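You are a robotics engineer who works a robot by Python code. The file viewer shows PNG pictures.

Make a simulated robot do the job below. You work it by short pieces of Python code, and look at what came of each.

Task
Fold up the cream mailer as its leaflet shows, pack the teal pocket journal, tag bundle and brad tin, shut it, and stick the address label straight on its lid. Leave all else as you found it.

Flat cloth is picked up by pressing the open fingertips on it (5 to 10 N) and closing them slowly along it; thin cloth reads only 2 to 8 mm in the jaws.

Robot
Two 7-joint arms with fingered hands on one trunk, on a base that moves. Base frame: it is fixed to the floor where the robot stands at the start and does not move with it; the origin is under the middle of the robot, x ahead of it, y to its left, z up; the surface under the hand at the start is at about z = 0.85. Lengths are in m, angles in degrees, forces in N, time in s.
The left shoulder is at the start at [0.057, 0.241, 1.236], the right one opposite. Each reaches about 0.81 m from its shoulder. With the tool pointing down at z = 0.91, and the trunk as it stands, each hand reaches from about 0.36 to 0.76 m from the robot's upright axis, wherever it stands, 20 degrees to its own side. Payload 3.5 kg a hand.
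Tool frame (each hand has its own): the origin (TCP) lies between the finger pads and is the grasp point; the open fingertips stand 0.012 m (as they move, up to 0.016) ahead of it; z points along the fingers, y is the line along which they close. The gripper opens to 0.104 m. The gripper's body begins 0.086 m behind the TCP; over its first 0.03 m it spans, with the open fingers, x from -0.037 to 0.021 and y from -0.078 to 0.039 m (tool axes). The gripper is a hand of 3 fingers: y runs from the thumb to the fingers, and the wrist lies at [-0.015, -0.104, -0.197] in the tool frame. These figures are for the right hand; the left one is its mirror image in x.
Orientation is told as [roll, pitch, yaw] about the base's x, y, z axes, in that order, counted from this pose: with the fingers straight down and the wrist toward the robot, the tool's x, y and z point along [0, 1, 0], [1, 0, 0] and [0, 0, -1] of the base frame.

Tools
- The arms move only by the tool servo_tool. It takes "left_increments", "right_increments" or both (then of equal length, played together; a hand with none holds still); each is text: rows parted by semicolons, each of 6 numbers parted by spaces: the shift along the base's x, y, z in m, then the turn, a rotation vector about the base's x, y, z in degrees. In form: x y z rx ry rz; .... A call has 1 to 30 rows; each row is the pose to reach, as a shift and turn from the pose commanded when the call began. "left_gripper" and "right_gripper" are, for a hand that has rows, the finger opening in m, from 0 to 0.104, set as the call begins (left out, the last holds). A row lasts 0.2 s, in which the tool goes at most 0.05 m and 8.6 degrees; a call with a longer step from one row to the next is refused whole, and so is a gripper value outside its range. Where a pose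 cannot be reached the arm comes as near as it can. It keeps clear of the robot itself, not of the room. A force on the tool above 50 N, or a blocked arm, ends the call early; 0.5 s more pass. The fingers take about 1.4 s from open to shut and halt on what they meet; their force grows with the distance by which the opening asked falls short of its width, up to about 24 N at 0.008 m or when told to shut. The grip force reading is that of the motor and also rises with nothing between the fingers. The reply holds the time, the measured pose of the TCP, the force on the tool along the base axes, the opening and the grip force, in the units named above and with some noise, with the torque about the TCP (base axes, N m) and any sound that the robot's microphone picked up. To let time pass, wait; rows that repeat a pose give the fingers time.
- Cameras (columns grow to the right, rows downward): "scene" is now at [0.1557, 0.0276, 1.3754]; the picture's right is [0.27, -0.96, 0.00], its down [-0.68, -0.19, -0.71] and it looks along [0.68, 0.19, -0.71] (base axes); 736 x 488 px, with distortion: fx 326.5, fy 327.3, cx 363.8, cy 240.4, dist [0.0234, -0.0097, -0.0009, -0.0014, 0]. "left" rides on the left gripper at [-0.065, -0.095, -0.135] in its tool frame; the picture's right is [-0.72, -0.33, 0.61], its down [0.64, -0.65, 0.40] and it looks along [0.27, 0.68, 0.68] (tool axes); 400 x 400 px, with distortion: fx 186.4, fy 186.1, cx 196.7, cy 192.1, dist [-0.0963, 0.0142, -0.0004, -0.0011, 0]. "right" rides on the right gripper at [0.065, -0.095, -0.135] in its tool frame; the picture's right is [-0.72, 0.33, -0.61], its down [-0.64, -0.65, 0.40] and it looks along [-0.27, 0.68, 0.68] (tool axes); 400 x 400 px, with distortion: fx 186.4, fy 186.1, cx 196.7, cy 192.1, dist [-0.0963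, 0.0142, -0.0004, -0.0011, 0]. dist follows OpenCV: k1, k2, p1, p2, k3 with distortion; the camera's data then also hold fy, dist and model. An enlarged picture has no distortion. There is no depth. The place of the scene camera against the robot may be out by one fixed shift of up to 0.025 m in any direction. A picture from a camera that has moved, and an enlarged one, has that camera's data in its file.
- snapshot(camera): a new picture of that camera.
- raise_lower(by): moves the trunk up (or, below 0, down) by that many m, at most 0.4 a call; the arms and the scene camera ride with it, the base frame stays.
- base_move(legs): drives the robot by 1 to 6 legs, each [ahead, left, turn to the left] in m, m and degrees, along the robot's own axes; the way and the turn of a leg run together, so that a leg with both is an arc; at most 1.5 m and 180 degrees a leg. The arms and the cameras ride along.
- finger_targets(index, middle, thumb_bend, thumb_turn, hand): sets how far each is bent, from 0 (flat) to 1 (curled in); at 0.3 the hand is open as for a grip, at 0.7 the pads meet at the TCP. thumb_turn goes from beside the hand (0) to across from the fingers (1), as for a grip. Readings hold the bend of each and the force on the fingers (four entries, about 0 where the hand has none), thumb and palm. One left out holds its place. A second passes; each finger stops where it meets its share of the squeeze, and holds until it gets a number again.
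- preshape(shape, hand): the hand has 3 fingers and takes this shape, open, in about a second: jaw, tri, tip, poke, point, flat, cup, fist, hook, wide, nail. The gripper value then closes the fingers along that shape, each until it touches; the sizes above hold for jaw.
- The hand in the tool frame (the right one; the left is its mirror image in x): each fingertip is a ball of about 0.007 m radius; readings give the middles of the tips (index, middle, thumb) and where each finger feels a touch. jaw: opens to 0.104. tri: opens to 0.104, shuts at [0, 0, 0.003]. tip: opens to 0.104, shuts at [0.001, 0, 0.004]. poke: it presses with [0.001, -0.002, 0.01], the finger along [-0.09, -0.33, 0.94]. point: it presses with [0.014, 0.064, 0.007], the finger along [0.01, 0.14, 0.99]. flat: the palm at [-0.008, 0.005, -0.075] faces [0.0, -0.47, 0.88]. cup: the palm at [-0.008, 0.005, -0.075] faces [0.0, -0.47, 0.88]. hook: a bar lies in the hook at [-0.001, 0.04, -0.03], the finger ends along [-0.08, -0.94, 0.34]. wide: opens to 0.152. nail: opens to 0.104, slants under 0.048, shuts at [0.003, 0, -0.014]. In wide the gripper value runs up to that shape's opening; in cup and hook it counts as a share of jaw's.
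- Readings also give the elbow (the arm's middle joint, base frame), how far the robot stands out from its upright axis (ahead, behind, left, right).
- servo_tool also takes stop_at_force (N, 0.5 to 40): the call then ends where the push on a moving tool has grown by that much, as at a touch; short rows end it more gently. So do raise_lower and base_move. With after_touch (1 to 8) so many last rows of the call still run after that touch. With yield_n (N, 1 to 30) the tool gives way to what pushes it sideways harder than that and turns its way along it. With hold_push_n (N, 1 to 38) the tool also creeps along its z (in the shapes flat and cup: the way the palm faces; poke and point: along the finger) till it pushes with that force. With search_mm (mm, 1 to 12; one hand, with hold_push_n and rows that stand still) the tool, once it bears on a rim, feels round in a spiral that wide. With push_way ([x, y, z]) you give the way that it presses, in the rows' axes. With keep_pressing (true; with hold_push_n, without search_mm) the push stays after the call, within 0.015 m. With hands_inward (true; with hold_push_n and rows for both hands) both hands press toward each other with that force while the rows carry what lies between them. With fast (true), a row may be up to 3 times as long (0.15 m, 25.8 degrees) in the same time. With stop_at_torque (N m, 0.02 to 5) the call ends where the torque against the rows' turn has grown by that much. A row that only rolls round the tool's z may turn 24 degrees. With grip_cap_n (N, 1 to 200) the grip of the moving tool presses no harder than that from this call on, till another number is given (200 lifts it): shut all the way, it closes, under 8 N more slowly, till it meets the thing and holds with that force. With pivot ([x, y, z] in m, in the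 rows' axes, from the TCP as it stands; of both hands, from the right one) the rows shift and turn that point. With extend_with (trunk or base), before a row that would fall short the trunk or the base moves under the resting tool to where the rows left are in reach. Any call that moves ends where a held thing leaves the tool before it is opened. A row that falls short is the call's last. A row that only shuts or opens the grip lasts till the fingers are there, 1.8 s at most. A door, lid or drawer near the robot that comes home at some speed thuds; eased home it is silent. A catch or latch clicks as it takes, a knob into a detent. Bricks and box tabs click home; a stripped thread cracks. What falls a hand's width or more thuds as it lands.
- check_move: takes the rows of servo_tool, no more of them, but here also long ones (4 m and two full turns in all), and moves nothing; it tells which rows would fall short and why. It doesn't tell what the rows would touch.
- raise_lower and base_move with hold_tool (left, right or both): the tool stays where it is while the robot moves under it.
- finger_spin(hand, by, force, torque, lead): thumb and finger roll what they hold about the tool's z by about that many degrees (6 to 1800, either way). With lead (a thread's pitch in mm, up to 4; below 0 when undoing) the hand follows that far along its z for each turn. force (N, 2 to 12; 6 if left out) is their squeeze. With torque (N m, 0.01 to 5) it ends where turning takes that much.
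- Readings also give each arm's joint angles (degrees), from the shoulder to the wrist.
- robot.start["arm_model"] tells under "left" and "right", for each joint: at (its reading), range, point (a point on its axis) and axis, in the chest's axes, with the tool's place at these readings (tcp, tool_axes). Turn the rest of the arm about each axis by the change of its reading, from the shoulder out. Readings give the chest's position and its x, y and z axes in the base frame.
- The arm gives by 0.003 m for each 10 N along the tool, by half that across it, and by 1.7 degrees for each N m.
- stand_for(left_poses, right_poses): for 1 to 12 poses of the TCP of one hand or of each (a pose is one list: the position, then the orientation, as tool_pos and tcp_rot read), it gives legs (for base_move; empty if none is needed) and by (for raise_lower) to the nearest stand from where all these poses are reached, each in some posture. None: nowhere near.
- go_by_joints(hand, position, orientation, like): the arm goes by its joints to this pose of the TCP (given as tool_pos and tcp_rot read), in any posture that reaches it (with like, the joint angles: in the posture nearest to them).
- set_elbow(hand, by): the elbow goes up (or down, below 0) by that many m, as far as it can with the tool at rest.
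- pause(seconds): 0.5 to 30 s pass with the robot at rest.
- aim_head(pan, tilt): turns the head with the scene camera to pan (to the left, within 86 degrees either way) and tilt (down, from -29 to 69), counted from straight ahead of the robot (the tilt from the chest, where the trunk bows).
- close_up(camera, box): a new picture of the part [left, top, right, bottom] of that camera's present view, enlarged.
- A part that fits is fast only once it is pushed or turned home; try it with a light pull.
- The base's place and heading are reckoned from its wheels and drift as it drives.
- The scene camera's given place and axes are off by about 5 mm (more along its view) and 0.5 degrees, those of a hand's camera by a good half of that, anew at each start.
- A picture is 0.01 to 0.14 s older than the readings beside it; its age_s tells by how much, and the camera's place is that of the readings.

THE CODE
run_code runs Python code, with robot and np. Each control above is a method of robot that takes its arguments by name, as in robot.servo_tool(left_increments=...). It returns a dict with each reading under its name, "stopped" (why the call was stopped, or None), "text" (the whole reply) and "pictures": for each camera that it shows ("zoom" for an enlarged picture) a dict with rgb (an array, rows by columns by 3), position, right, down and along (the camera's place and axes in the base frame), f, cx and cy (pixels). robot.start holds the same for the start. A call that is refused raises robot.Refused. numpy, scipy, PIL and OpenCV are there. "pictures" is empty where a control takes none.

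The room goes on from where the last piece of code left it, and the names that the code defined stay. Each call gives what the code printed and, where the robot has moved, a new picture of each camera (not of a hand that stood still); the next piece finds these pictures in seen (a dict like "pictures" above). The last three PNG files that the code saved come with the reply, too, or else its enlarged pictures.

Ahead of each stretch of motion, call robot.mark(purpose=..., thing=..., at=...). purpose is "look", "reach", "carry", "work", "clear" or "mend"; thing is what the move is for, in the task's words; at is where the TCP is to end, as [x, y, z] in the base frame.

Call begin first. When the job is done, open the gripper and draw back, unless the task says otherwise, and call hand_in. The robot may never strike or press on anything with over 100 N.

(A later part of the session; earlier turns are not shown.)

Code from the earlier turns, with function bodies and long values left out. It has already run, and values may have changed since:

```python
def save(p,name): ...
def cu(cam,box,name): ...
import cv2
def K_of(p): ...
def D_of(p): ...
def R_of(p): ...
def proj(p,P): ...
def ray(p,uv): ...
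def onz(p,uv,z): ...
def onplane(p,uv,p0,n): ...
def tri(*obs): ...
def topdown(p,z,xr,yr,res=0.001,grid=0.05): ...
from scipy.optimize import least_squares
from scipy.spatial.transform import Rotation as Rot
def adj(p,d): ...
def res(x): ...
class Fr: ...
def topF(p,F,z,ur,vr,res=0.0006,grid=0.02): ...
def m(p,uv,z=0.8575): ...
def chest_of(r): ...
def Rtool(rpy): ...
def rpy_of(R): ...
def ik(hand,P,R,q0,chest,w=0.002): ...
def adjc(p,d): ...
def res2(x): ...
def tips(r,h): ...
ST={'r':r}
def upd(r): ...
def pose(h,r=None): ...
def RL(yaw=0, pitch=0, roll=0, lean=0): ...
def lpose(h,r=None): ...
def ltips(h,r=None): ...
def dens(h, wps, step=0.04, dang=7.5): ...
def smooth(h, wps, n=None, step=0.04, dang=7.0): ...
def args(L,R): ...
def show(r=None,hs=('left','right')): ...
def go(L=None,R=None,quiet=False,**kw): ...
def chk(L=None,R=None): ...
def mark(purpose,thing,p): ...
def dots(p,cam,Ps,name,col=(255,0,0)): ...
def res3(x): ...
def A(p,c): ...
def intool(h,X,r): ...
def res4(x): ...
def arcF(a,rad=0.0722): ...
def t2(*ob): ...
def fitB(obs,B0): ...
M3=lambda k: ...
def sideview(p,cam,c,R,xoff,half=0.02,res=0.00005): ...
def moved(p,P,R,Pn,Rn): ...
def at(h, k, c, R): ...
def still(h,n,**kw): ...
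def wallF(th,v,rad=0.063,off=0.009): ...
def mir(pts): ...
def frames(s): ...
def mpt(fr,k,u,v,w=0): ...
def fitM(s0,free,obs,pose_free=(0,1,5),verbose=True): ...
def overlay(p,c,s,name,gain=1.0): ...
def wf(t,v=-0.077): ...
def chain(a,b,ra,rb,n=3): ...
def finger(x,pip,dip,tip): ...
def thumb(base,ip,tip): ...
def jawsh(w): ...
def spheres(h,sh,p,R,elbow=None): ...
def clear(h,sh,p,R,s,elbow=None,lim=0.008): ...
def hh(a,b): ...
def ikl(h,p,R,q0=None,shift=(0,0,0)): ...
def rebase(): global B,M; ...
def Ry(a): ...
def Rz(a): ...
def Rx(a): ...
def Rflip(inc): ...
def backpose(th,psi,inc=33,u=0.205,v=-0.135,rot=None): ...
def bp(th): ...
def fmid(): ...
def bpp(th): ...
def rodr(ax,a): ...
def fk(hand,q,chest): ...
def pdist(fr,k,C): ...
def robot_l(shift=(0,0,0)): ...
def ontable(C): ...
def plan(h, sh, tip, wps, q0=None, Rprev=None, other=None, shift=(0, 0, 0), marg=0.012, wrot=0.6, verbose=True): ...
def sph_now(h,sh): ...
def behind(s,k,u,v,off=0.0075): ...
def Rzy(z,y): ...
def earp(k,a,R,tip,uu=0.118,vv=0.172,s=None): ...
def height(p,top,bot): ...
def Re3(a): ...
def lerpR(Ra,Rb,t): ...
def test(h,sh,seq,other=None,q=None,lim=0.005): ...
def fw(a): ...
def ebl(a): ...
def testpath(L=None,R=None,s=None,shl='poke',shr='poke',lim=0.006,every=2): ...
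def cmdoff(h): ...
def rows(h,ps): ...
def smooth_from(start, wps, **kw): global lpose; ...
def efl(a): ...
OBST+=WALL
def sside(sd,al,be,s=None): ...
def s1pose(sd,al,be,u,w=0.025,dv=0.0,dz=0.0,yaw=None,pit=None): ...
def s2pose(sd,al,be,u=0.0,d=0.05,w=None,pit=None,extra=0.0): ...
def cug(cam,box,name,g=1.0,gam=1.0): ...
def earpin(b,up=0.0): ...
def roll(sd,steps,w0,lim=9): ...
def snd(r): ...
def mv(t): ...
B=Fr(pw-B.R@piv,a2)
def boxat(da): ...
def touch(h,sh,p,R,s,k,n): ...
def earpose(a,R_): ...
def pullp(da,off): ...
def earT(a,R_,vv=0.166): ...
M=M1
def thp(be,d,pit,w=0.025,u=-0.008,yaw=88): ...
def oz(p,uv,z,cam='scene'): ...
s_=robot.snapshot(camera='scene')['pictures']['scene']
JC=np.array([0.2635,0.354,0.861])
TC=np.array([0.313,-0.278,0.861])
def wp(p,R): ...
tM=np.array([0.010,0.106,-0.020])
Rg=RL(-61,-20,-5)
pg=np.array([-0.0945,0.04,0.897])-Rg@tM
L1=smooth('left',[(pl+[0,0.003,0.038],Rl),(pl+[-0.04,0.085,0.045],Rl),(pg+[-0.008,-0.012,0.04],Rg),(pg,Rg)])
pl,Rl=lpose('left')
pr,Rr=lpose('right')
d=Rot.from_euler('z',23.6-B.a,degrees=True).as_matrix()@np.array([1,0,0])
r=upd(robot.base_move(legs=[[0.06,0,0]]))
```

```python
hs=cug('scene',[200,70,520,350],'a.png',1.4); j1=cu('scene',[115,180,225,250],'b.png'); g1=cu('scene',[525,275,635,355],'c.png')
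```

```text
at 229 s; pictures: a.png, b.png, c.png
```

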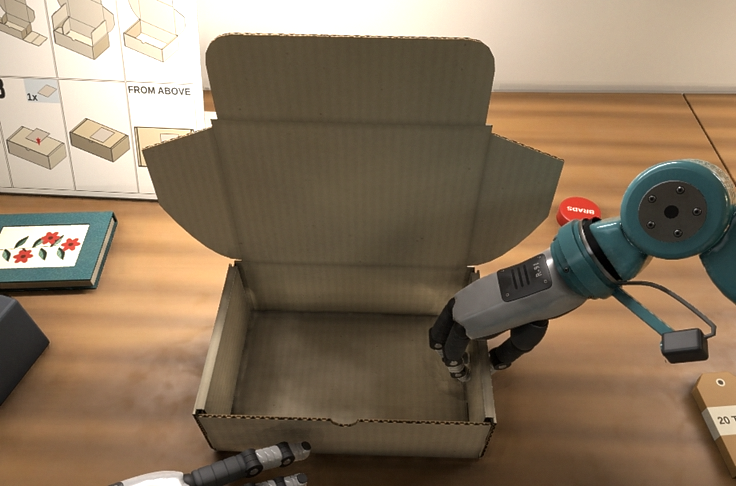

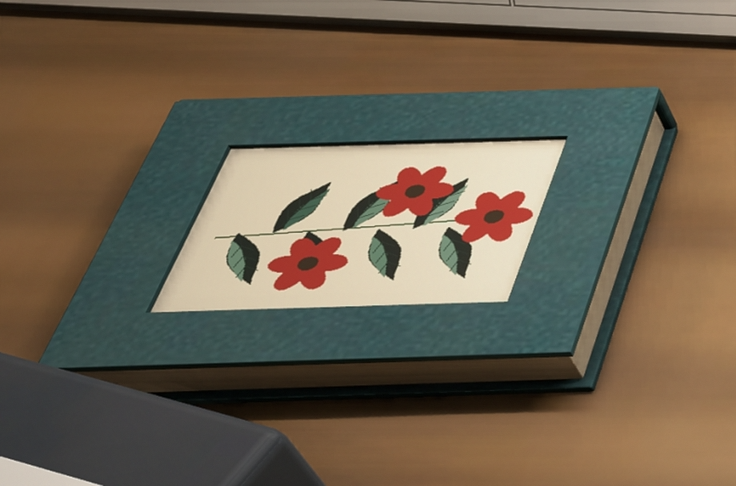

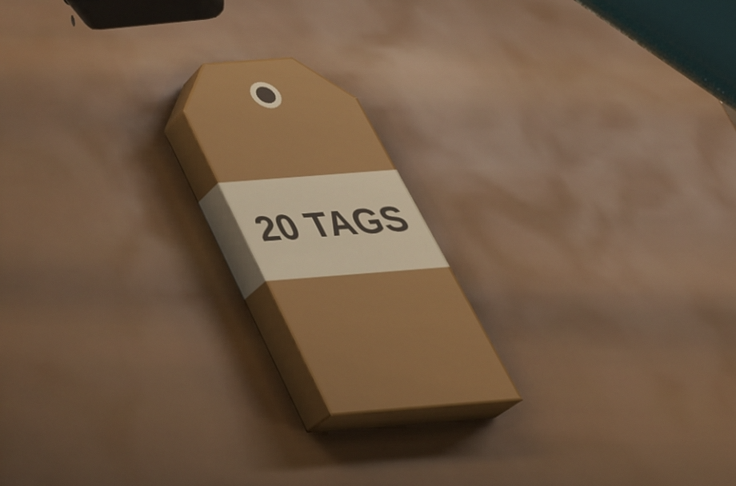

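```python
Bold=B; OB_old=[(np.array(o[0]),o[1]) for o in OBST]
Mx=dict(M); Mx['pose']=np.array([0.094,0,0.852,0,0,-2.0])
M1=fitM(Mx,['back','lid','tuck','front'],[(hs,'scene',{'lTL':(212,120),'lTR':(491,126),'Ld1':(142,150),'Rd1':(564,160),'nL':(330,419),'nR':(360,419),'fL':(195,414),'fR':(493,423),'kL':(235,261),('front',-0.079,0.1175):(213,451),('front',-0.079,-0.1175):(481,459)})])
overlay(hs,'scene',M1,'a.png',1.4)
M=M1; rebase(); print(B.o,B.a,robot_l((0,0,0)),ontable(np.array([[0,0,0.85]])))
print('J bottom',oz(j1,(596,391),0.85),oz(j1,(678,129),0.85))
for h in (0.016,0.018):
    c=[oz(j1,uv,0.85+h) for uv in ((573,352),(659,87),(176,100),(38,362))]; print(h,np.round(c,4),'short',np.linalg.norm(c[1]-c[0]),'long',np.linalg.norm(c[2]-c[1]),np.mean(c,0))
print('leaflet foot',oz(j1,(0,15),0.85),oz(j1,(730,47),0.85))
print('T bottom',oz(g1,(308,431),0.85),oz(g1,(165,130),0.85))
for h in (0.012,0.015,0.018):
    c=[oz(g1,uv,0.85+h) for uv in ((331,414),(522,400),(357,98),(182,108),(203,64),(291,58))]; print(h,np.round(np.array(c)[:,:2],4).tolist())
t1=cu('scene',[452,170,512,212],'b.png'); print(ltips('right'))
```

```text
pose [ 0.0952  0.0001  0.852   0.      0.     -2.6669] {'back': 81.3, 'lid': 3.3, 'tuck': -3.7, 'front': 90.8} res [ 1. -0. -1.  1.  2. -0. -3.  1.  1. -0. -2.  0.  5.  1. -3. -0.  0.  0.  4.  0. -5. -1.]
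[0.575  0.0739 0.    ] 21.88928645249125 [-0.4397 -0.0319  0.    ] [0.1354]
J bottom [0.1055 0.2868 0.85  ] [0.2098 0.2947 0.85  ]
0.016 [[0.1066 0.2876 0.866 ]
 [0.2118 0.2956 0.866 ]
 [0.201  0.4398 0.866 ]
 [0.0982 0.4331 0.866 ]] short 0.10549092852295801 long 0.14459157746718812 [0.1544 0.364  0.866 ]
0.018 [[0.105  0.2863 0.868 ]
 [0.2098 0.2943 0.868 ]
 [0.199  0.4379 0.868 ]
 [0.0967 0.4312 0.868 ]] short 0.10505455224062074 long 0.14399345651104656 [0.1526 0.3624 0.868 ]
leaflet foot [0.2536 0.5286 0.85  ] [0.2472 0.289  0.85  ]
T bottom [-0.0899 -0.3453  0.85  ] [-0.0043 -0.3361  0.85  ]
0.012 [[-0.09, -0.345], [-0.085, -0.3948], [0.0007, -0.3856], [-0.0039, -0.3355], [0.0104, -0.346], [0.0131, -0.3717]]
0.015 [[-0.0912, -0.343], [-0.0862, -0.3925], [-0.001, -0.3833], [-0.0056, -0.3336], [0.0086, -0.344], [0.0113, -0.3695]]
0.018 [[-0.0924, -0.341], [-0.0874, -0.3902], [-0.0027, -0.3811], [-0.0073, -0.3317], [0.0068, -0.342], [0.0095, -0.3674]]
[[-0.0046 -0.1094  0.8784]
 [ 0.0108 -0.1095  0.8781]
 [ 0.0025 -0.1302  0.8774]]
at 229 s; pictures: a.png, b.png
```

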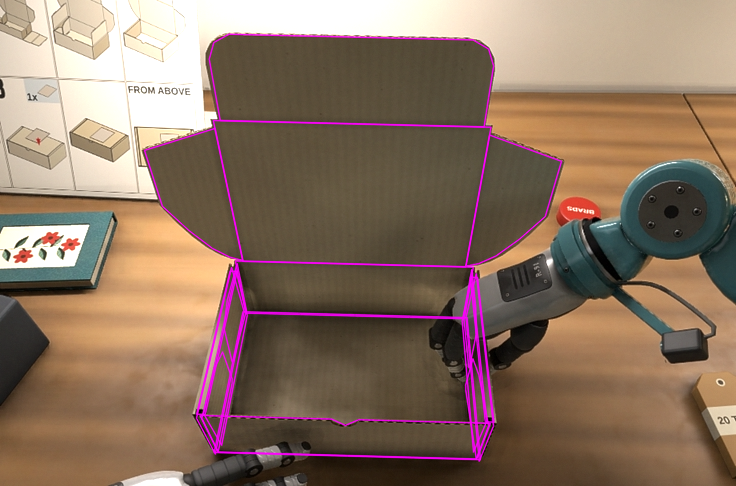

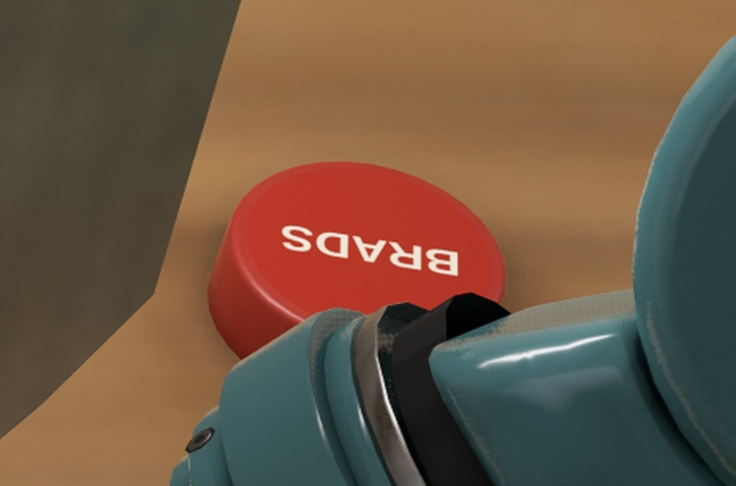

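```python
for h in (0.015,0.018):
    pts=np.array([oz(t1,uv,0.85+h) for uv in ((335,161),(505,270),(229,232),(440,188),(270,175),(262,290),(497,300))])
    so=least_squares(lambda x:np.linalg.norm(pts[:,:2]-x[:2],axis=1)-x[2],[*pts[:,:2].mean(0),0.02]); print(h,so.x,np.round(so.fun*1000,1))
print('old tin',B.l(Bold.w([0.314,-0.2785,0.86])),'old journal',B.l(Bold.w([0.2645,0.355,0.86])))
JC=np.array([0.1535,0.363,0.8635]); JA=4.3; GC=np.array([-0.038,-0.3645,0.863]); GA=6.1
WALL=[o for o in OB_old if o[1]>0.2]; DISP=[o for o in OB_old if o[1] in (0.02,0.018)]
LEAF=[(B.w([0.25+0.03+0.15*(z-0.85)+0.025*(v-0.29),v,z]),0.03) for v in np.arange(0.24,0.6,0.03) for z in np.arange(0.86,1.12,0.03)]
OBST=WALL+DISP+LEAF
pl,Rl=lpose('left'); pr,Rr=lpose('right'); print(pl,rpy_of(Rl),pr)
RJ=RL(JA,0,0); pm=np.array([-0.13,0.2,0.96]); Rm=RL(-35,-10,0)
La=smooth('left',[(pl+[-0.02,0.015,0.05],Rl),(pm,Rm)])
Lb=smooth_from(La[-1],[(np.array([0.0,0.33,0.99]),RL(-5,0,0)),(JC+[-0.012,0,0.11],RJ),(JC+[0,0,0.05],RJ)])
testpath(L=La[1:],shl='flat',shr=jawsh(0.01),every=1)
q=test('left',jawsh(0.125),[(x,M) for x in La[-1:]+Lb[::2]+[(JC,RJ)]])
PJ=np.array([-0.002,0.0,0.8655])
Lc=smooth_from((JC,RJ),[(JC+[0,0,0.10],RJ),(np.array([0.01,0.30,0.975]),RL(0,0,0)),(np.array([-0.006,0.12,0.975]),RL(0,0,0)),(PJ+[0,0,0.10],RL(0,0,0))])
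q=test('left',jawsh(0.105),[(x,M) for x in Lc[::2]+[(PJ,RL(0,0,0))]],q=q,lim=0.012)
```

```text
0.015 [ 0.2346 -0.2691  0.0244] [-0.2  0.3  0.6 -0.1  0.  -0.5 -0.1]
0.018 [ 0.2314 -0.2676  0.0243] [-0.2  0.3  0.6 -0.1  0.  -0.5 -0.1]
old tin [ 0.2316 -0.2681  0.86  ] old journal [0.1526 0.3624 0.86  ]
[-0.1526  0.1079  0.8386] [ -5.1    -18.9    -57.7893] [ 0.0015 -0.1212  0.8802]
2 {'ik': (7, 0)}
3 {'ik': (13, 0)}
4 {'ik': (16, 0)}
5 {'ik': (18, 0)}
rows 6 flags 4
[-0.13  0.2   0.96] [ 100   92 -125  144   44  -28   33] 18 {} hand  obst (65, (30, 8))
[-0.103  0.227  0.966] [  99   91 -118  144   44  -36   40] 8 {} hand  obst (65, (30, 8))
[-0.05   0.28   0.978] [ 82  89 -92 137  51 -46  45] 0 {} hand  obst (67, (30, 8))
[0.008 0.328 0.988] [ 78  82 -81 123  58 -55  44] 0 {} hand  obst (55, (17, 27))
[0.081 0.349 0.981] [ 77  70 -77 105  59 -56  41] 0 {} hand  obst (47, (17, 35))
[0.145 0.363 0.951] [ 74  59 -75  86  58 -54  36] 0 {} hand  obst (34, (17, 40))
[0.154 0.363 0.914] [ 69  55 -73  80  56 -50  35] 0 {} hand  obst (24, (16, 40))
[0.154 0.363 0.864] [ 63  52 -72  75  52 -45  35] 0 {'table': (2, 11)} hand  obst (18, (3, 82))
[0.154 0.363 0.902] [ 65  54 -69  79  54 -50  34] 0 {} hand  obst (30, (15, 40))
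[0.128 0.352 0.965] [ 70  61 -67  92  56 -59  37] 0 {} hand  obst (42, (17, 40))
[0.057 0.321 0.971] [ 66  70 -68 113  52 -61  48] 0 {} hand  obst (39, (17, 35))
[0.007 0.268 0.975] [ 67  71 -71 128  46 -68  60] 0 {} hand  obst (68, (11, 39))
[0.    0.192 0.975] [ 77  59 -82 132  41 -78  74] 0 {} hand  obst (112, (30, 11))
[-0.005  0.115  0.974] [ 89  44 -96 130  41 -83  90] 0 {} hand  obst (171, (30, 14))
[-0.003  0.038  0.969] [  95   26 -103  123   45  -85  101] 0 {} hand  obst (244, (30, 43))
[-0.002  0.     0.966] [  97   18 -105  118   47  -84  105] 0 {} hand  obst (261, (30, 43))
[-0.002  0.     0.866] [  75   19 -102  109   28  -84   99] 0 {'base': (2, 11), 'front': (1, 15), 'back': (10, 3), 'table': (4, 11)} hand  obst (165, (30, 43))
at 229 s; pictures: none, as the robot has not moved
```

```python
TC=np.array([0.232,-0.268,0.863])
pm=np.array([-0.06,0.205,0.965]); Rm=RL(-50,-6,0)
La=smooth('left',[(pl+[0.0,0.025,0.06],Rl),(pm,Rm)])
Lb=smooth_from(La[-1],[(np.array([0.03,0.33,0.99]),RL(-15,0,0)),(JC+[-0.012,0,0.10],RJ),(JC+[0,0,0.04],RJ)])
RG=RL(90+GA,0,0)
Ra=[(pr+[0,0,0.002],Rr)]+smooth('right',[(pr+[0,0,0.075],Rr),(np.array([-0.01,-0.19,0.96]),Rr)])
Rb=smooth_from(Ra[-1],[(GC+[0,0.015,0.085],RG),(GC+[0,0,0.035],RG)],n=len(Lb))
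testpath(L=La[1:],R=Ra[1:],shl='flat',shr=jawsh(0.05),every=1)
testpath(L=La[-1:]+Lb,R=Ra[-1:]+Rb,shl=jawsh(0.14),shr=jawsh(0.068),every=1)
print(robot.check_move(**args(La+Lb,Ra+Rb))['text'])
q=test('right',jawsh(0.068),[((GC,RG),M)])
```

```text
rows 5 flags 0
rows 12 flags 0
every row is in reach
left fingertips at the last pose, as now bent (base frame): [[0.669, 0.5, 0.924], [0.672, 0.525, 0.925], [0.65, 0.458, 0.952]]
right fingertips at the last pose, as now bent (base frame): [[0.664, -0.269, 0.895], [0.679, -0.262, 0.895], [0.679, -0.285, 0.896]]
[-0.038 -0.364  0.863] [ 34  64 -41  91 105 -75 -85] 0 {'table': (2, 11)} hand  obst (597, (8, 46))
at 229 s; pictures: scene
```

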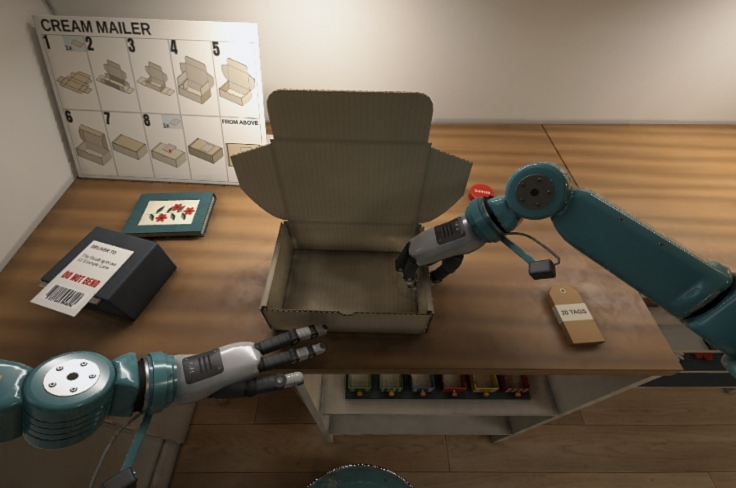

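```python
mark('clear','cream mailer',Ra[-1][0])
r=go(L=La,R=Ra,right_gripper=0.068,grip_cap_n=200); snd(r)
mark('reach','teal pocket journal',JC)
r=upd(robot.preshape(shape='wide',hand='left'))
Lb=smooth('left',[(np.array([0.03,0.33,0.99]),RL(-15,0,0)),(JC+[-0.012,0,0.10],RJ),(JC+[0,0,0.04],RJ)])
Rb=smooth('right',[(GC+[0,0.015,0.085],RG),(GC+[0,0,0.035],RG)],n=len(Lb))
r=go(L=Lb,R=Rb,left_gripper=0.126); snd(r)
print(r['left_fingertips'],r['right_fingertips'])
hs=cug('scene',[200,70,520,350],'a.png',1.4); hl=cug('left',[40,80,360,400],'b.png',1.2); hr=cug('right',[60,100,340,380],'c.png',1.2)
```

```text
t 231.3 stopped None []
  left [-0.0597  0.2052  0.9666] rpy [ -0.1  -6.4 -50.2] F [-0.6  0.   0.2] w 0.0 ff [0.0, 0.0, 0.0, 0.0, 0.0, 0.0] q [ 124.   76. -140.  132.   75.  -26.    7.]
  right [-0.01  -0.189  0.96 ] rpy [ 0.  -3.5 92.4] F [ 0.8 -0.9 -0.6] w 0.0669 ff [0.1, 0.0, 0.1, 0.1, 0.0, 0.0] q [ 51.  49. -46. 106.  94. -76. -48.]
[]
t 235.0 stopped None []
  left [0.1521 0.3635 0.9013] rpy [0.1 0.5 4.4] F [-0.5 -0.1 -0.1] w 0.1247 ff [0.1, 0.0, 0.0, 0.1, 0.0, 0.1] q [  97.   52. -119.   79.   66.  -33.   48.]
  right [-0.0385 -0.3644  0.8983] rpy [ 0.3  0.  96.3] F [ 0.3 -0.1  0.5] w 0.0672 ff [0.1, 0.1, 0.1, 0.0, 0.0, 0.0] q [ 37.  67. -40.  94. 106. -78. -81.]
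[]
[[-0.0059, 0.07, -0.0044], [0.0113, 0.0702, -0.0016], [-0.0003, -0.0703, -0.0031]] [[0.0063, 0.0409, 0.0039], [-0.0109, 0.0414, 0.004], [-0.0006, -0.0416, 0.0027]]
at 235 s; pictures: scene, right, left, a.png, b.png, c.png
```

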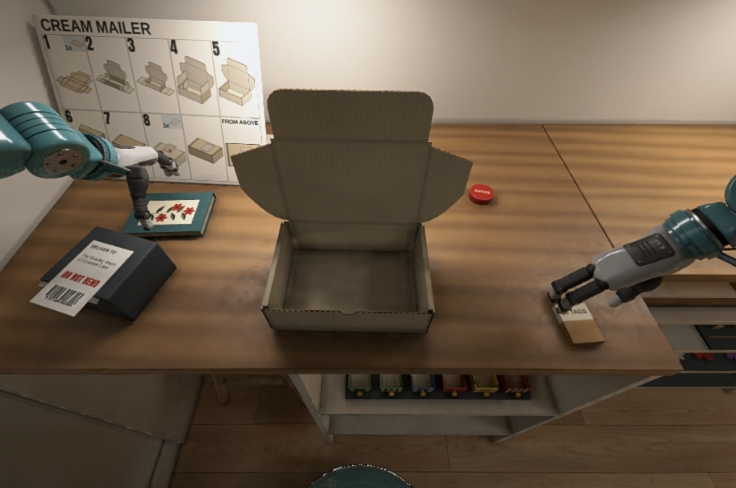

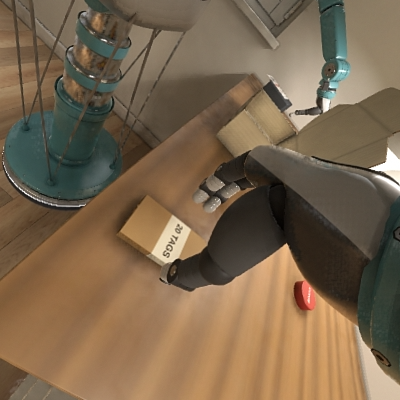

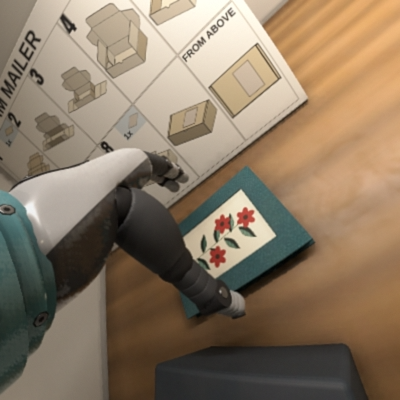

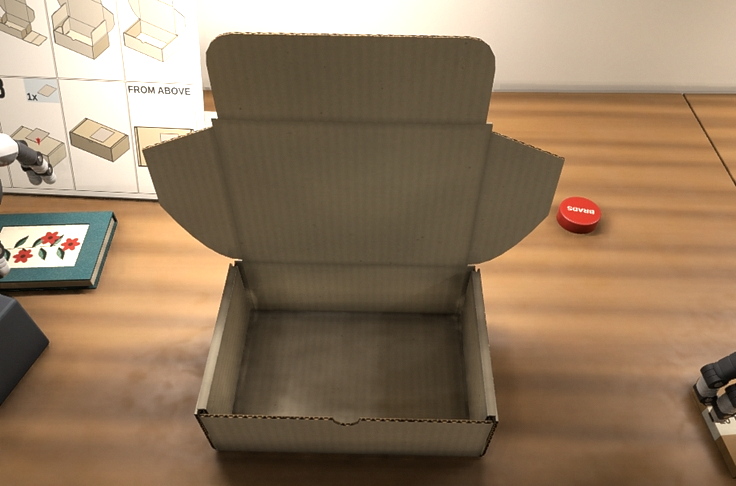

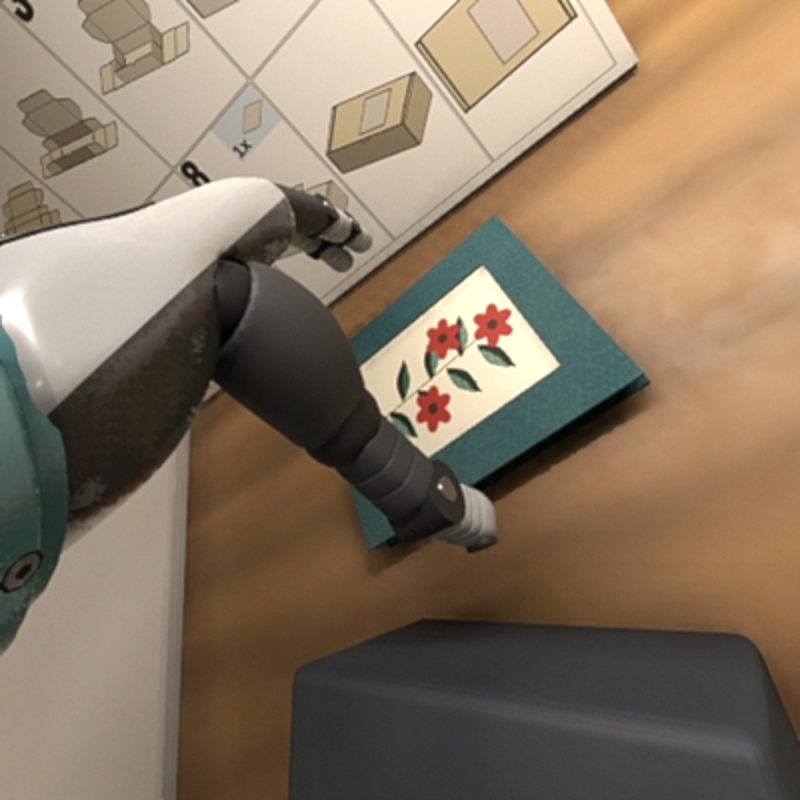

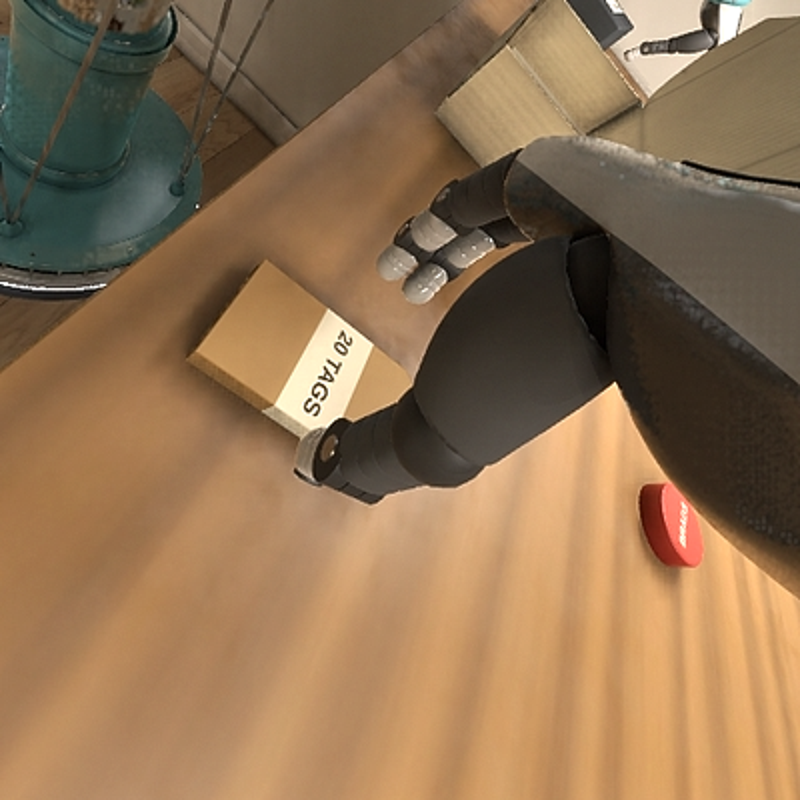

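```python
print(hl['rgb'].shape,hr['rgb'].shape)
for uv in ((496,214),(644,376),(367,547)): print(oz(hl,np.array(uv)/2,0.867,'left'))
print(t2((hl,'left',(248,107)),(j1,'scene',(659,87))),t2((hl,'left',(322,188)),(j1,'scene',(573,352))))
for uv in ((264,261),(191,352)): print(oz(hr,np.array(uv)/2,0.862,'right'))
print(t2((hr,'right',(132,130.5)),(g1,'scene',(331,414))),t2((hr,'right',(95.5,176)),(g1,'scene',(522,400))))
h2=cug('scene',[255,210,445,340],'a.png',1.9); h3=cug('right',[205,70,325,190],'b.png',1.4); h4=cug('left',[175,0,315,140],'c.png',1.0)
```

```text
(400, 400, 3) (400, 400, 3)
[0.2133 0.2965 0.867 ]
[0.1067 0.2901 0.867 ]
[0.099 0.435 0.867]
(array([0.2143, 0.2967, 0.8646]), array([0.0008, 0.0008])) (array([0.1081, 0.2896, 0.8634]), array([0.0007, 0.0007]))
[-0.0851 -0.3442  0.862 ]
[-0.081 -0.394  0.862]
(array([-0.0874, -0.3449,  0.8617]), array([0.0024, 0.0024])) (array([-0.0829, -0.3946,  0.8618]), array([0.002, 0.002]))
at 235 s; pictures: a.png, b.png, c.png
```

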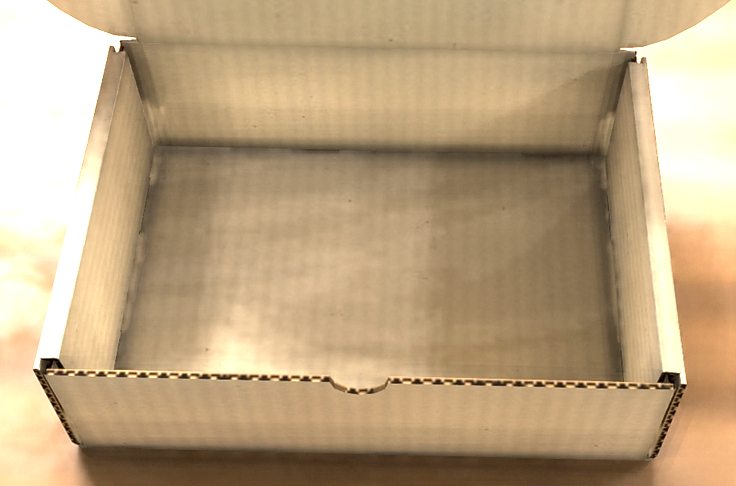

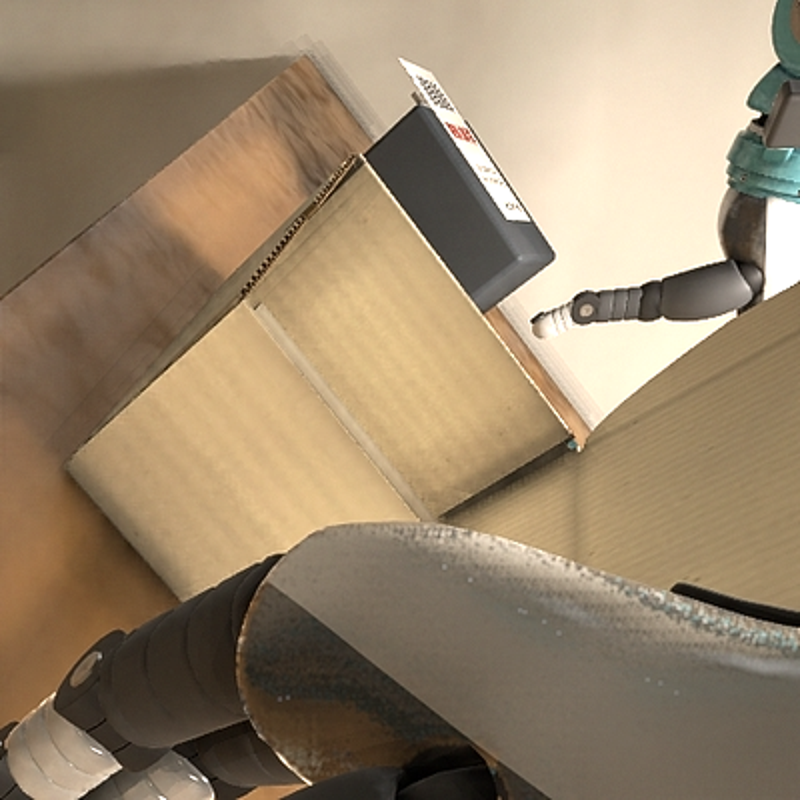

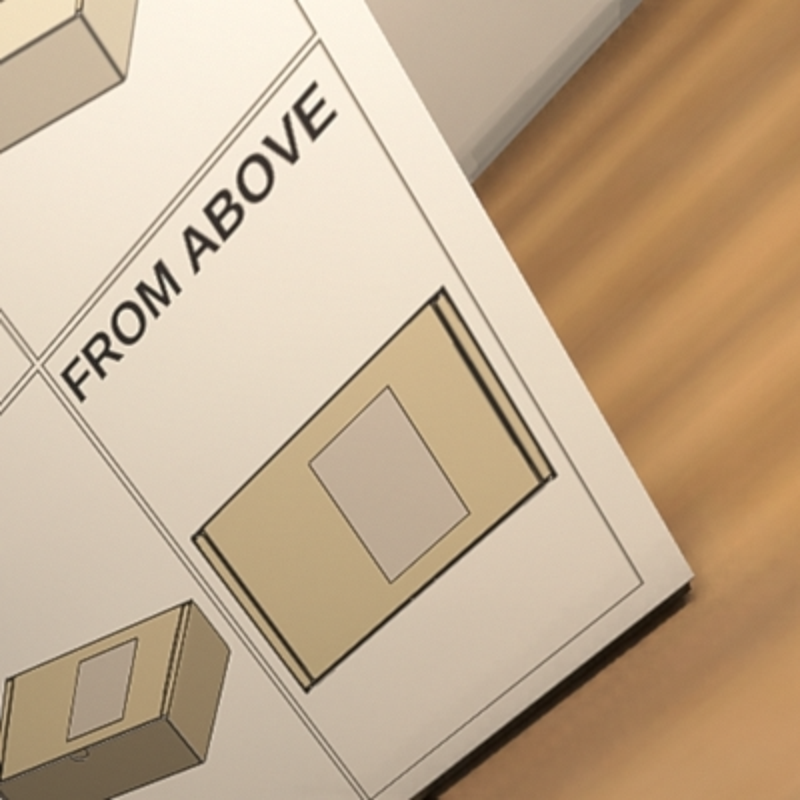

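```python
H=cv2.getPerspectiveTransform(np.float32([(192,538),(444,288),(556,476),(307,691)]),np.float32([(0.080,0.1225),(0.080,-0.1225),(-0.080,-0.1225),(-0.080,0.1225)]))
lab=cv2.perspectiveTransform(np.float32([[(309,463),(388,386),(470,513),(391,583)]]),H)[0]; print(lab,lab.mean(0))
for z in (0.924,0.926,0.929): print(z,[np.round(oz(h2,uv,z)[:2],4).tolist() for uv in ((108,47),(646,58),(34,369),(686,386),(122,41),(636,52),(47,373),(672,388))])
print([np.round(oz(h2,uv,0.852)[:2],4).tolist() for uv in ((160,146),(600,155),(79,446),(652,458))])
print(h3['rgb'].shape)
print(t2((h2,'scene',(686,386)),(h3,'right',(124,151))),t2((h2,'scene',(34,369)),(h3,'right',(179,77))),t2((h2,'scene',(652,458)),(h3,'right',(34,233))),t2((h2,'scene',(108,47)),(h3,'right',(286,217))))
```

```text
[[ 0.0578  0.0179]
 [ 0.0579 -0.0578]
 [-0.0571 -0.0585]
 [-0.0574  0.0181]] [ 0.0003 -0.0201]
0.924 [[0.083, 0.1222], [0.0847, -0.1235], [-0.0773, 0.1213], [-0.0772, -0.1239], [0.0869, 0.1165], [0.0881, -0.1192], [-0.0788, 0.1161], [-0.0781, -0.1185]]
0.926 [[0.0813, 0.1215], [0.0829, -0.123], [-0.0783, 0.1206], [-0.0781, -0.1234], [0.0851, 0.1158], [0.0864, -0.1188], [-0.0798, 0.1154], [-0.0791, -0.1181]]
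0.929 [[0.0787, 0.1205], [0.0804, -0.1223], [-0.0798, 0.1196], [-0.0796, -0.1227], [0.0825, 0.1148], [0.0838, -0.1181], [-0.0812, 0.1145], [-0.0805, -0.1174]]
[[0.0804, 0.1092], [0.0819, -0.1116], [-0.0774, 0.1193], [-0.0759, -0.1229]]
(400, 400, 3)
(array([-0.0742, -0.1236,  0.9257]), array([0.0034, 0.0034])) (array([-0.0748,  0.1218,  0.9241]), array([0.0023, 0.0023])) (array([-0.0729, -0.1228,  0.8518]), array([0.0027, 0.0027])) (array([0.0851, 0.122 , 0.9251]), array([0.0023, 0.0023]))
at 235 s; pictures: none, as the robot has not moved
```

```python
M['pose']=np.array([0.003,-0.001,0.852,0,0,0.3]); M.update(back=86.5,front=88.5,lid=-3.0,tuck=-2)
JC=np.array([0.1548,0.364,0.8622]); GC=np.array([-0.036,-0.3645,0.8625])
mark('reach','teal pocket journal',JC)
r=go(L=dens('left',[(JC+[0,0,0.008],RJ),(JC,RJ)],step=0.02),R=dens('right',[(GC+[0,0,0.008],RG),(GC,RG)],step=0.02))
r=upd(robot.servo_tool(left_increments='0 0 0 0 0 0',right_increments='0 0 0 0 0 0',left_gripper=0.09,right_gripper=0.044,grip_cap_n=200)); show(r); print(ltips('left'),ltips('right'))
```

```text
t 236.1 stopped None []
  left [0.1548 0.3653 0.8637] rpy [0.2 0.  4.2] F [-0.6  0.9 -0.1] w 0.1247 ff [0.0, 0.1, 0.1, 0.0, 0.0, 0.0] q [  93.   50. -121.   74.   63.  -28.   52.]
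  right [-0.0344 -0.363   0.8632] rpy [-0.1 -0.1 95.7] F [0.1 0.4 0.5] w 0.0672 ff [0.0, 0.1, 0.0, 0.0, 0.0, 0.0] q [ 35.  64. -41.  90. 104. -75. -85.]
t 237.6 stopped None []
  left [0.1565 0.3636 0.8665] rpy [0.  0.6 4.4] F [ 0.7 -0.2  5.6] w 0.1005 ff [4.2, 0.1, 0.1, 0.1, 6.8, 0.1] q [  93.   49. -121.   74.   65.  -28.   51.]
  right [-0.0348 -0.3634  0.8632] rpy [-0.1 -0.1 95.7] F [-0.3  0.   0.8] w 0.0453 ff [7.2, 4.2, 0.0, 0.1, 11.3, 0.1] q [ 35.  64. -41.  90. 104. -75. -85.]
[[0.2154 0.3619 0.8628]
 [0.2135 0.379  0.8632]
 [0.0957 0.3589 0.8679]] [[-0.0431 -0.3346  0.8588]
 [-0.027  -0.3326  0.8595]
 [-0.0323 -0.3938  0.8597]]
at 238 s; pictures: scene, right, left
```

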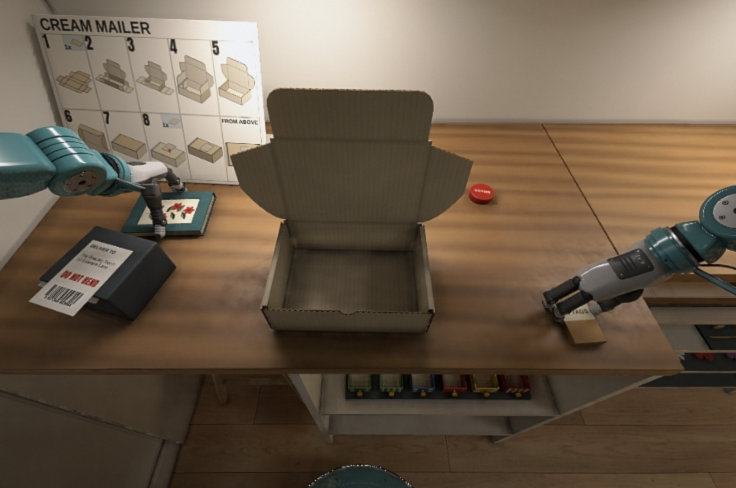

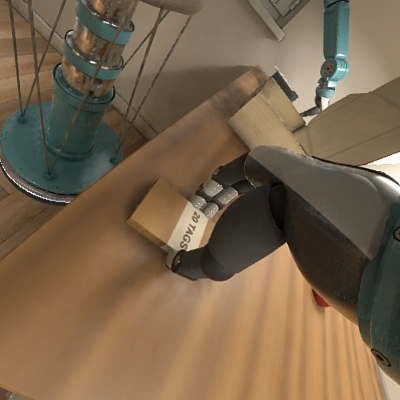

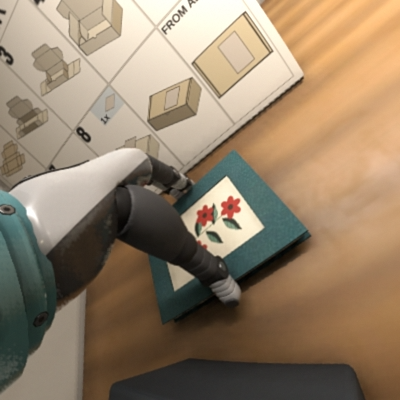

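```python
RJ2=RL(JA,-2.5,0); JC2=np.array([0.1555,0.364,0.8588])
mark('mend','teal pocket journal',JC2)
p0=lpose('left')[0]
r=go(L=[(p0+[0,0,-0.002],RJ),(p0+[0,0,-0.003],RJ2),(JC2,RJ2)],left_gripper=0.117); print(ltips('left'))
r=still('left',1,left_gripper=0.09); print(ltips('left'),r['left_grasp_force'],r['left_touch'])
hl=cug('left',[140,140,320,330],'b.png',1.2)
```

```text
t 239.6 stopped None []
  left [0.1549 0.3652 0.8596] rpy [-0.2 -3.1  4.1] F [-0.6 -0.2  0.1] w 0.1212 ff [0.0, 0.0, 0.1, 0.0, 0.0, 0.1] q [  90.   51. -118.   76.   53.  -26.   60.]
[[0.2242 0.3636 0.8663]
 [0.2193 0.3807 0.8622]
 [0.0882 0.3604 0.8596]]
t 240.9 stopped None []
  left [0.1549 0.3632 0.862 ] rpy [-0.2 -3.1  4.1] F [-1.1  0.   5.3] w 0.0972 ff [16.4, 8.3, 0.0, 0.1, 26.7, 0.1] q [  91.   51. -119.   76.   54.  -26.   59.]
[[0.2141 0.3618 0.8626]
 [0.2111 0.378  0.8618]
 [0.093  0.3593 0.8579]] 21.9 [[-0.0062, 0.0529, -0.0041], [0.0112, 0.0519, 0.0034], [-0.0009, -0.0544, -0.0089]]
at 241 s; pictures: scene, left, b.png
```

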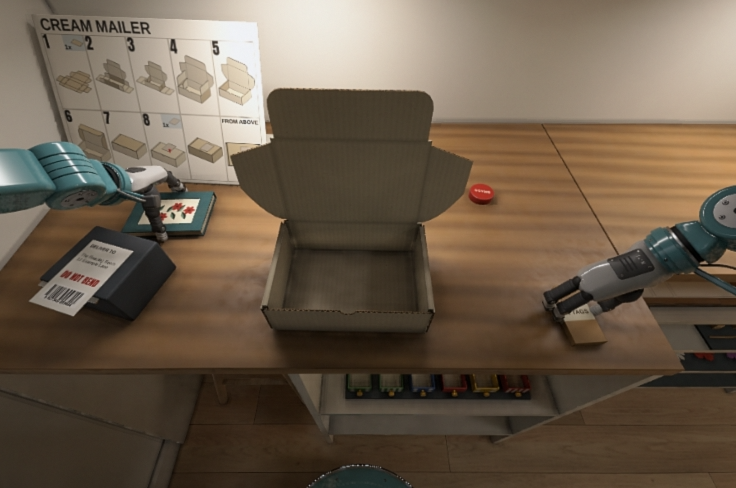

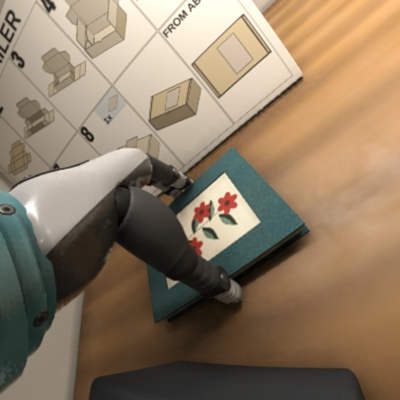

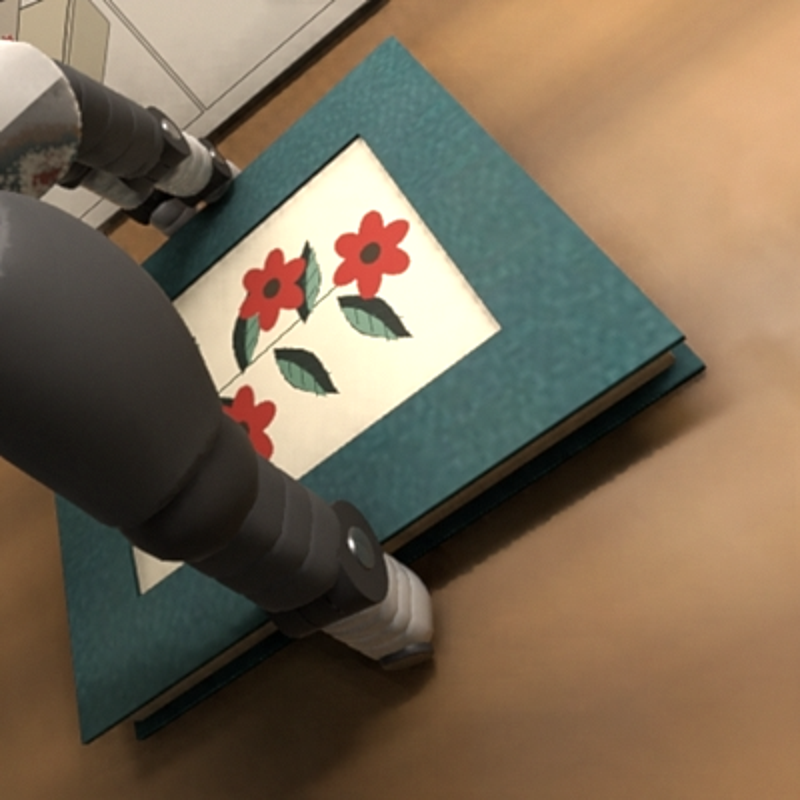

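```python
pl,Rl=lpose('left'); pr,Rr=lpose('right')
PJ=np.array([0.003,-0.001,0.8645]); RP=RL(0.3,-3,0)
mark('carry','teal pocket journal',PJ)
ST['raw']=True
r=go(L=[(pl+[0,0,z],Rl) for z in (0.004,0.012,0.026,0.045)],R=[(pr+[0,0,z],Rr) for z in (0.003,0.01,0.022,0.04)]); ST['raw']=False
print(ltips('left'),r['left_touch'])
hl=cug('left',[140,140,320,330],'b.png',1.2)
```

```text
t 242.2 stopped None []
  left [0.1557 0.3646 0.903 ] rpy [-0.1 -3.3  4.2] F [-0.2 -0.3 -2.3] w 0.0976 ff [15.9, 7.2, 0.0, 0.1, 23.8, 0.0] q [  96.   54. -118.   82.   58.  -31.   55.]
  right [-0.0334 -0.3631  0.9032] rpy [-0.1 -0.1 95.7] F [ 0.1 -1.  -1.3] w 0.046 ff [3.4, 2.0, 0.0, 0.0, 5.3, 0.0] q [ 37.  67. -39.  95. 106. -78. -81.]
[[0.2147 0.3631 0.9036]
 [0.2107 0.38   0.9025]
 [0.0937 0.3605 0.8987]] [[-0.0055, 0.0521, -0.0034], [0.0108, 0.0519, 0.0041], [0.0001, -0.055, -0.0072]]
at 242 s; pictures: scene, right, left, b.png
```

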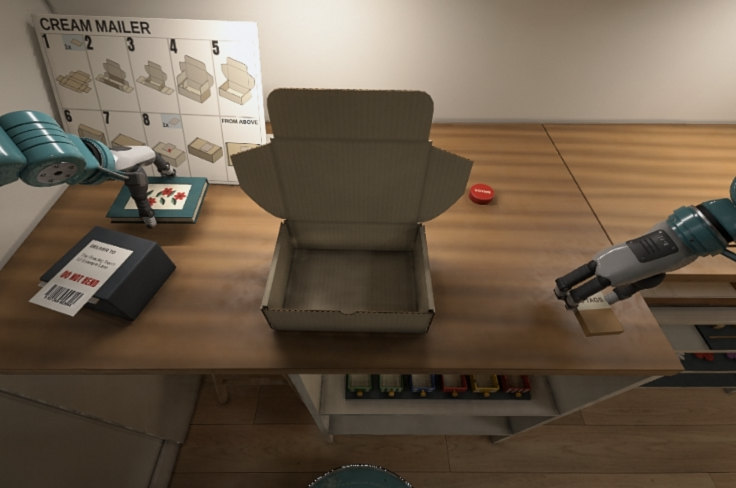

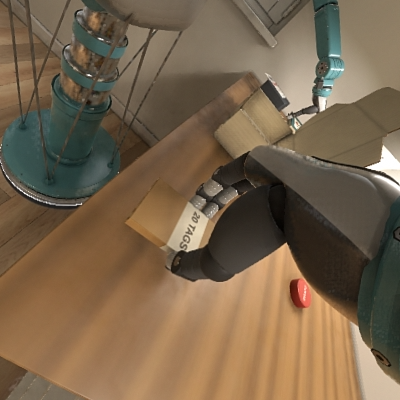

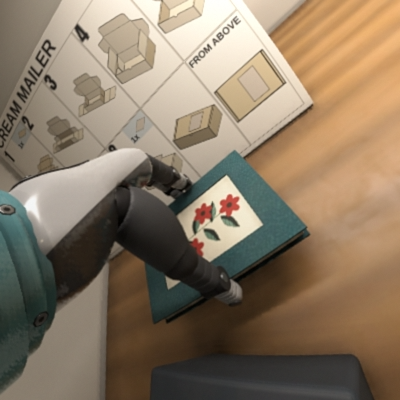

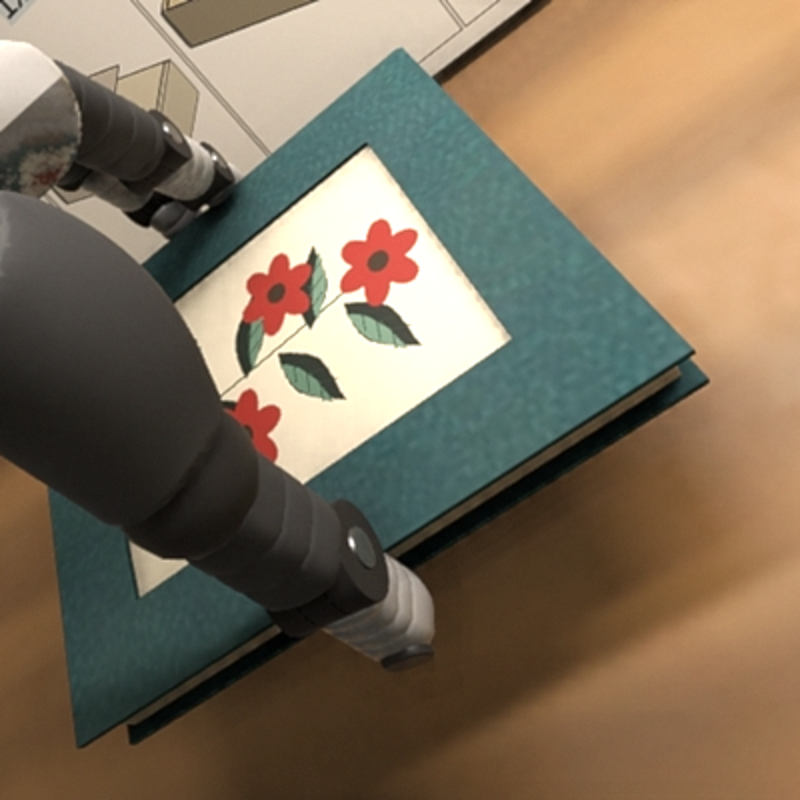

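```python
pl,Rl=lpose('left')
Lc=smooth('left',[(np.array([0.145,0.36,0.975]),Rl),(np.array([0.015,0.30,0.978]),RP),(np.array([-0.004,0.12,0.975]),RP),(PJ+[-0.002,0,0.105],RP),(PJ+[0,0,0.085],RP)],step=0.036)
RGp=RL(90,0,0)
Rc=smooth('right',[(np.array([-0.03,-0.345,0.96]),RG),(np.array([-0.01,-0.25,0.965]),RGp)],n=len(Lc))
testpath(L=Lc,R=Rc,shl=jawsh(0.105),shr=jawsh(0.046),every=1,lim=0.008)
t=robot.check_move(**args(Lc,Rc))['text']; print(t)
if t.startswith('every row'):
    r=go(L=Lc,R=Rc); snd(r); print(ltips('left'))
    hs=cug('scene',[200,70,520,350],'a.png',1.4); hl=cug('left',[60,60,400,400],'b.png',1.4); hr=cug('right',[150,30,350,230],'c.png',1.3)
```

```text
rows 16 flags 0
every row is in reach
left fingertips at the last pose, as now bent (base frame): [[0.634, 0.09, 0.95], [0.626, 0.105, 0.949], [0.521, 0.051, 0.946]]
right fingertips at the last pose, as now bent (base frame): [[0.641, -0.139, 0.96], [0.656, -0.131, 0.96], [0.67, -0.193, 0.961]]
t 246.1 stopped None []
  left [ 0.0026 -0.0016  0.9493] rpy [ 0.2 -2.8  0.3] F [-0.3  0.2 -1.9] w 0.0968 ff [17.1, 8.9, 0.1, 0.0, 26.3, 0.0] q [  97.   16. -109.  117.   43.  -84.  109.]
  right [-0.0119 -0.2508  0.9644] rpy [-0.2  0.  90. ] F [ 0.3 -0.8  1.1] w 0.0458 ff [3.2, 2.2, 0.1, 0.0, 5.4, 0.0] q [ 49.  56. -42. 106.  97. -78. -51.]
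[]
[[ 0.0622 -0.0077  0.9494]
 [ 0.0599  0.0101  0.9483]
 [-0.0583 -0.0017  0.9453]]
at 246 s; pictures: scene, right, left, a.png, b.png, c.png
```

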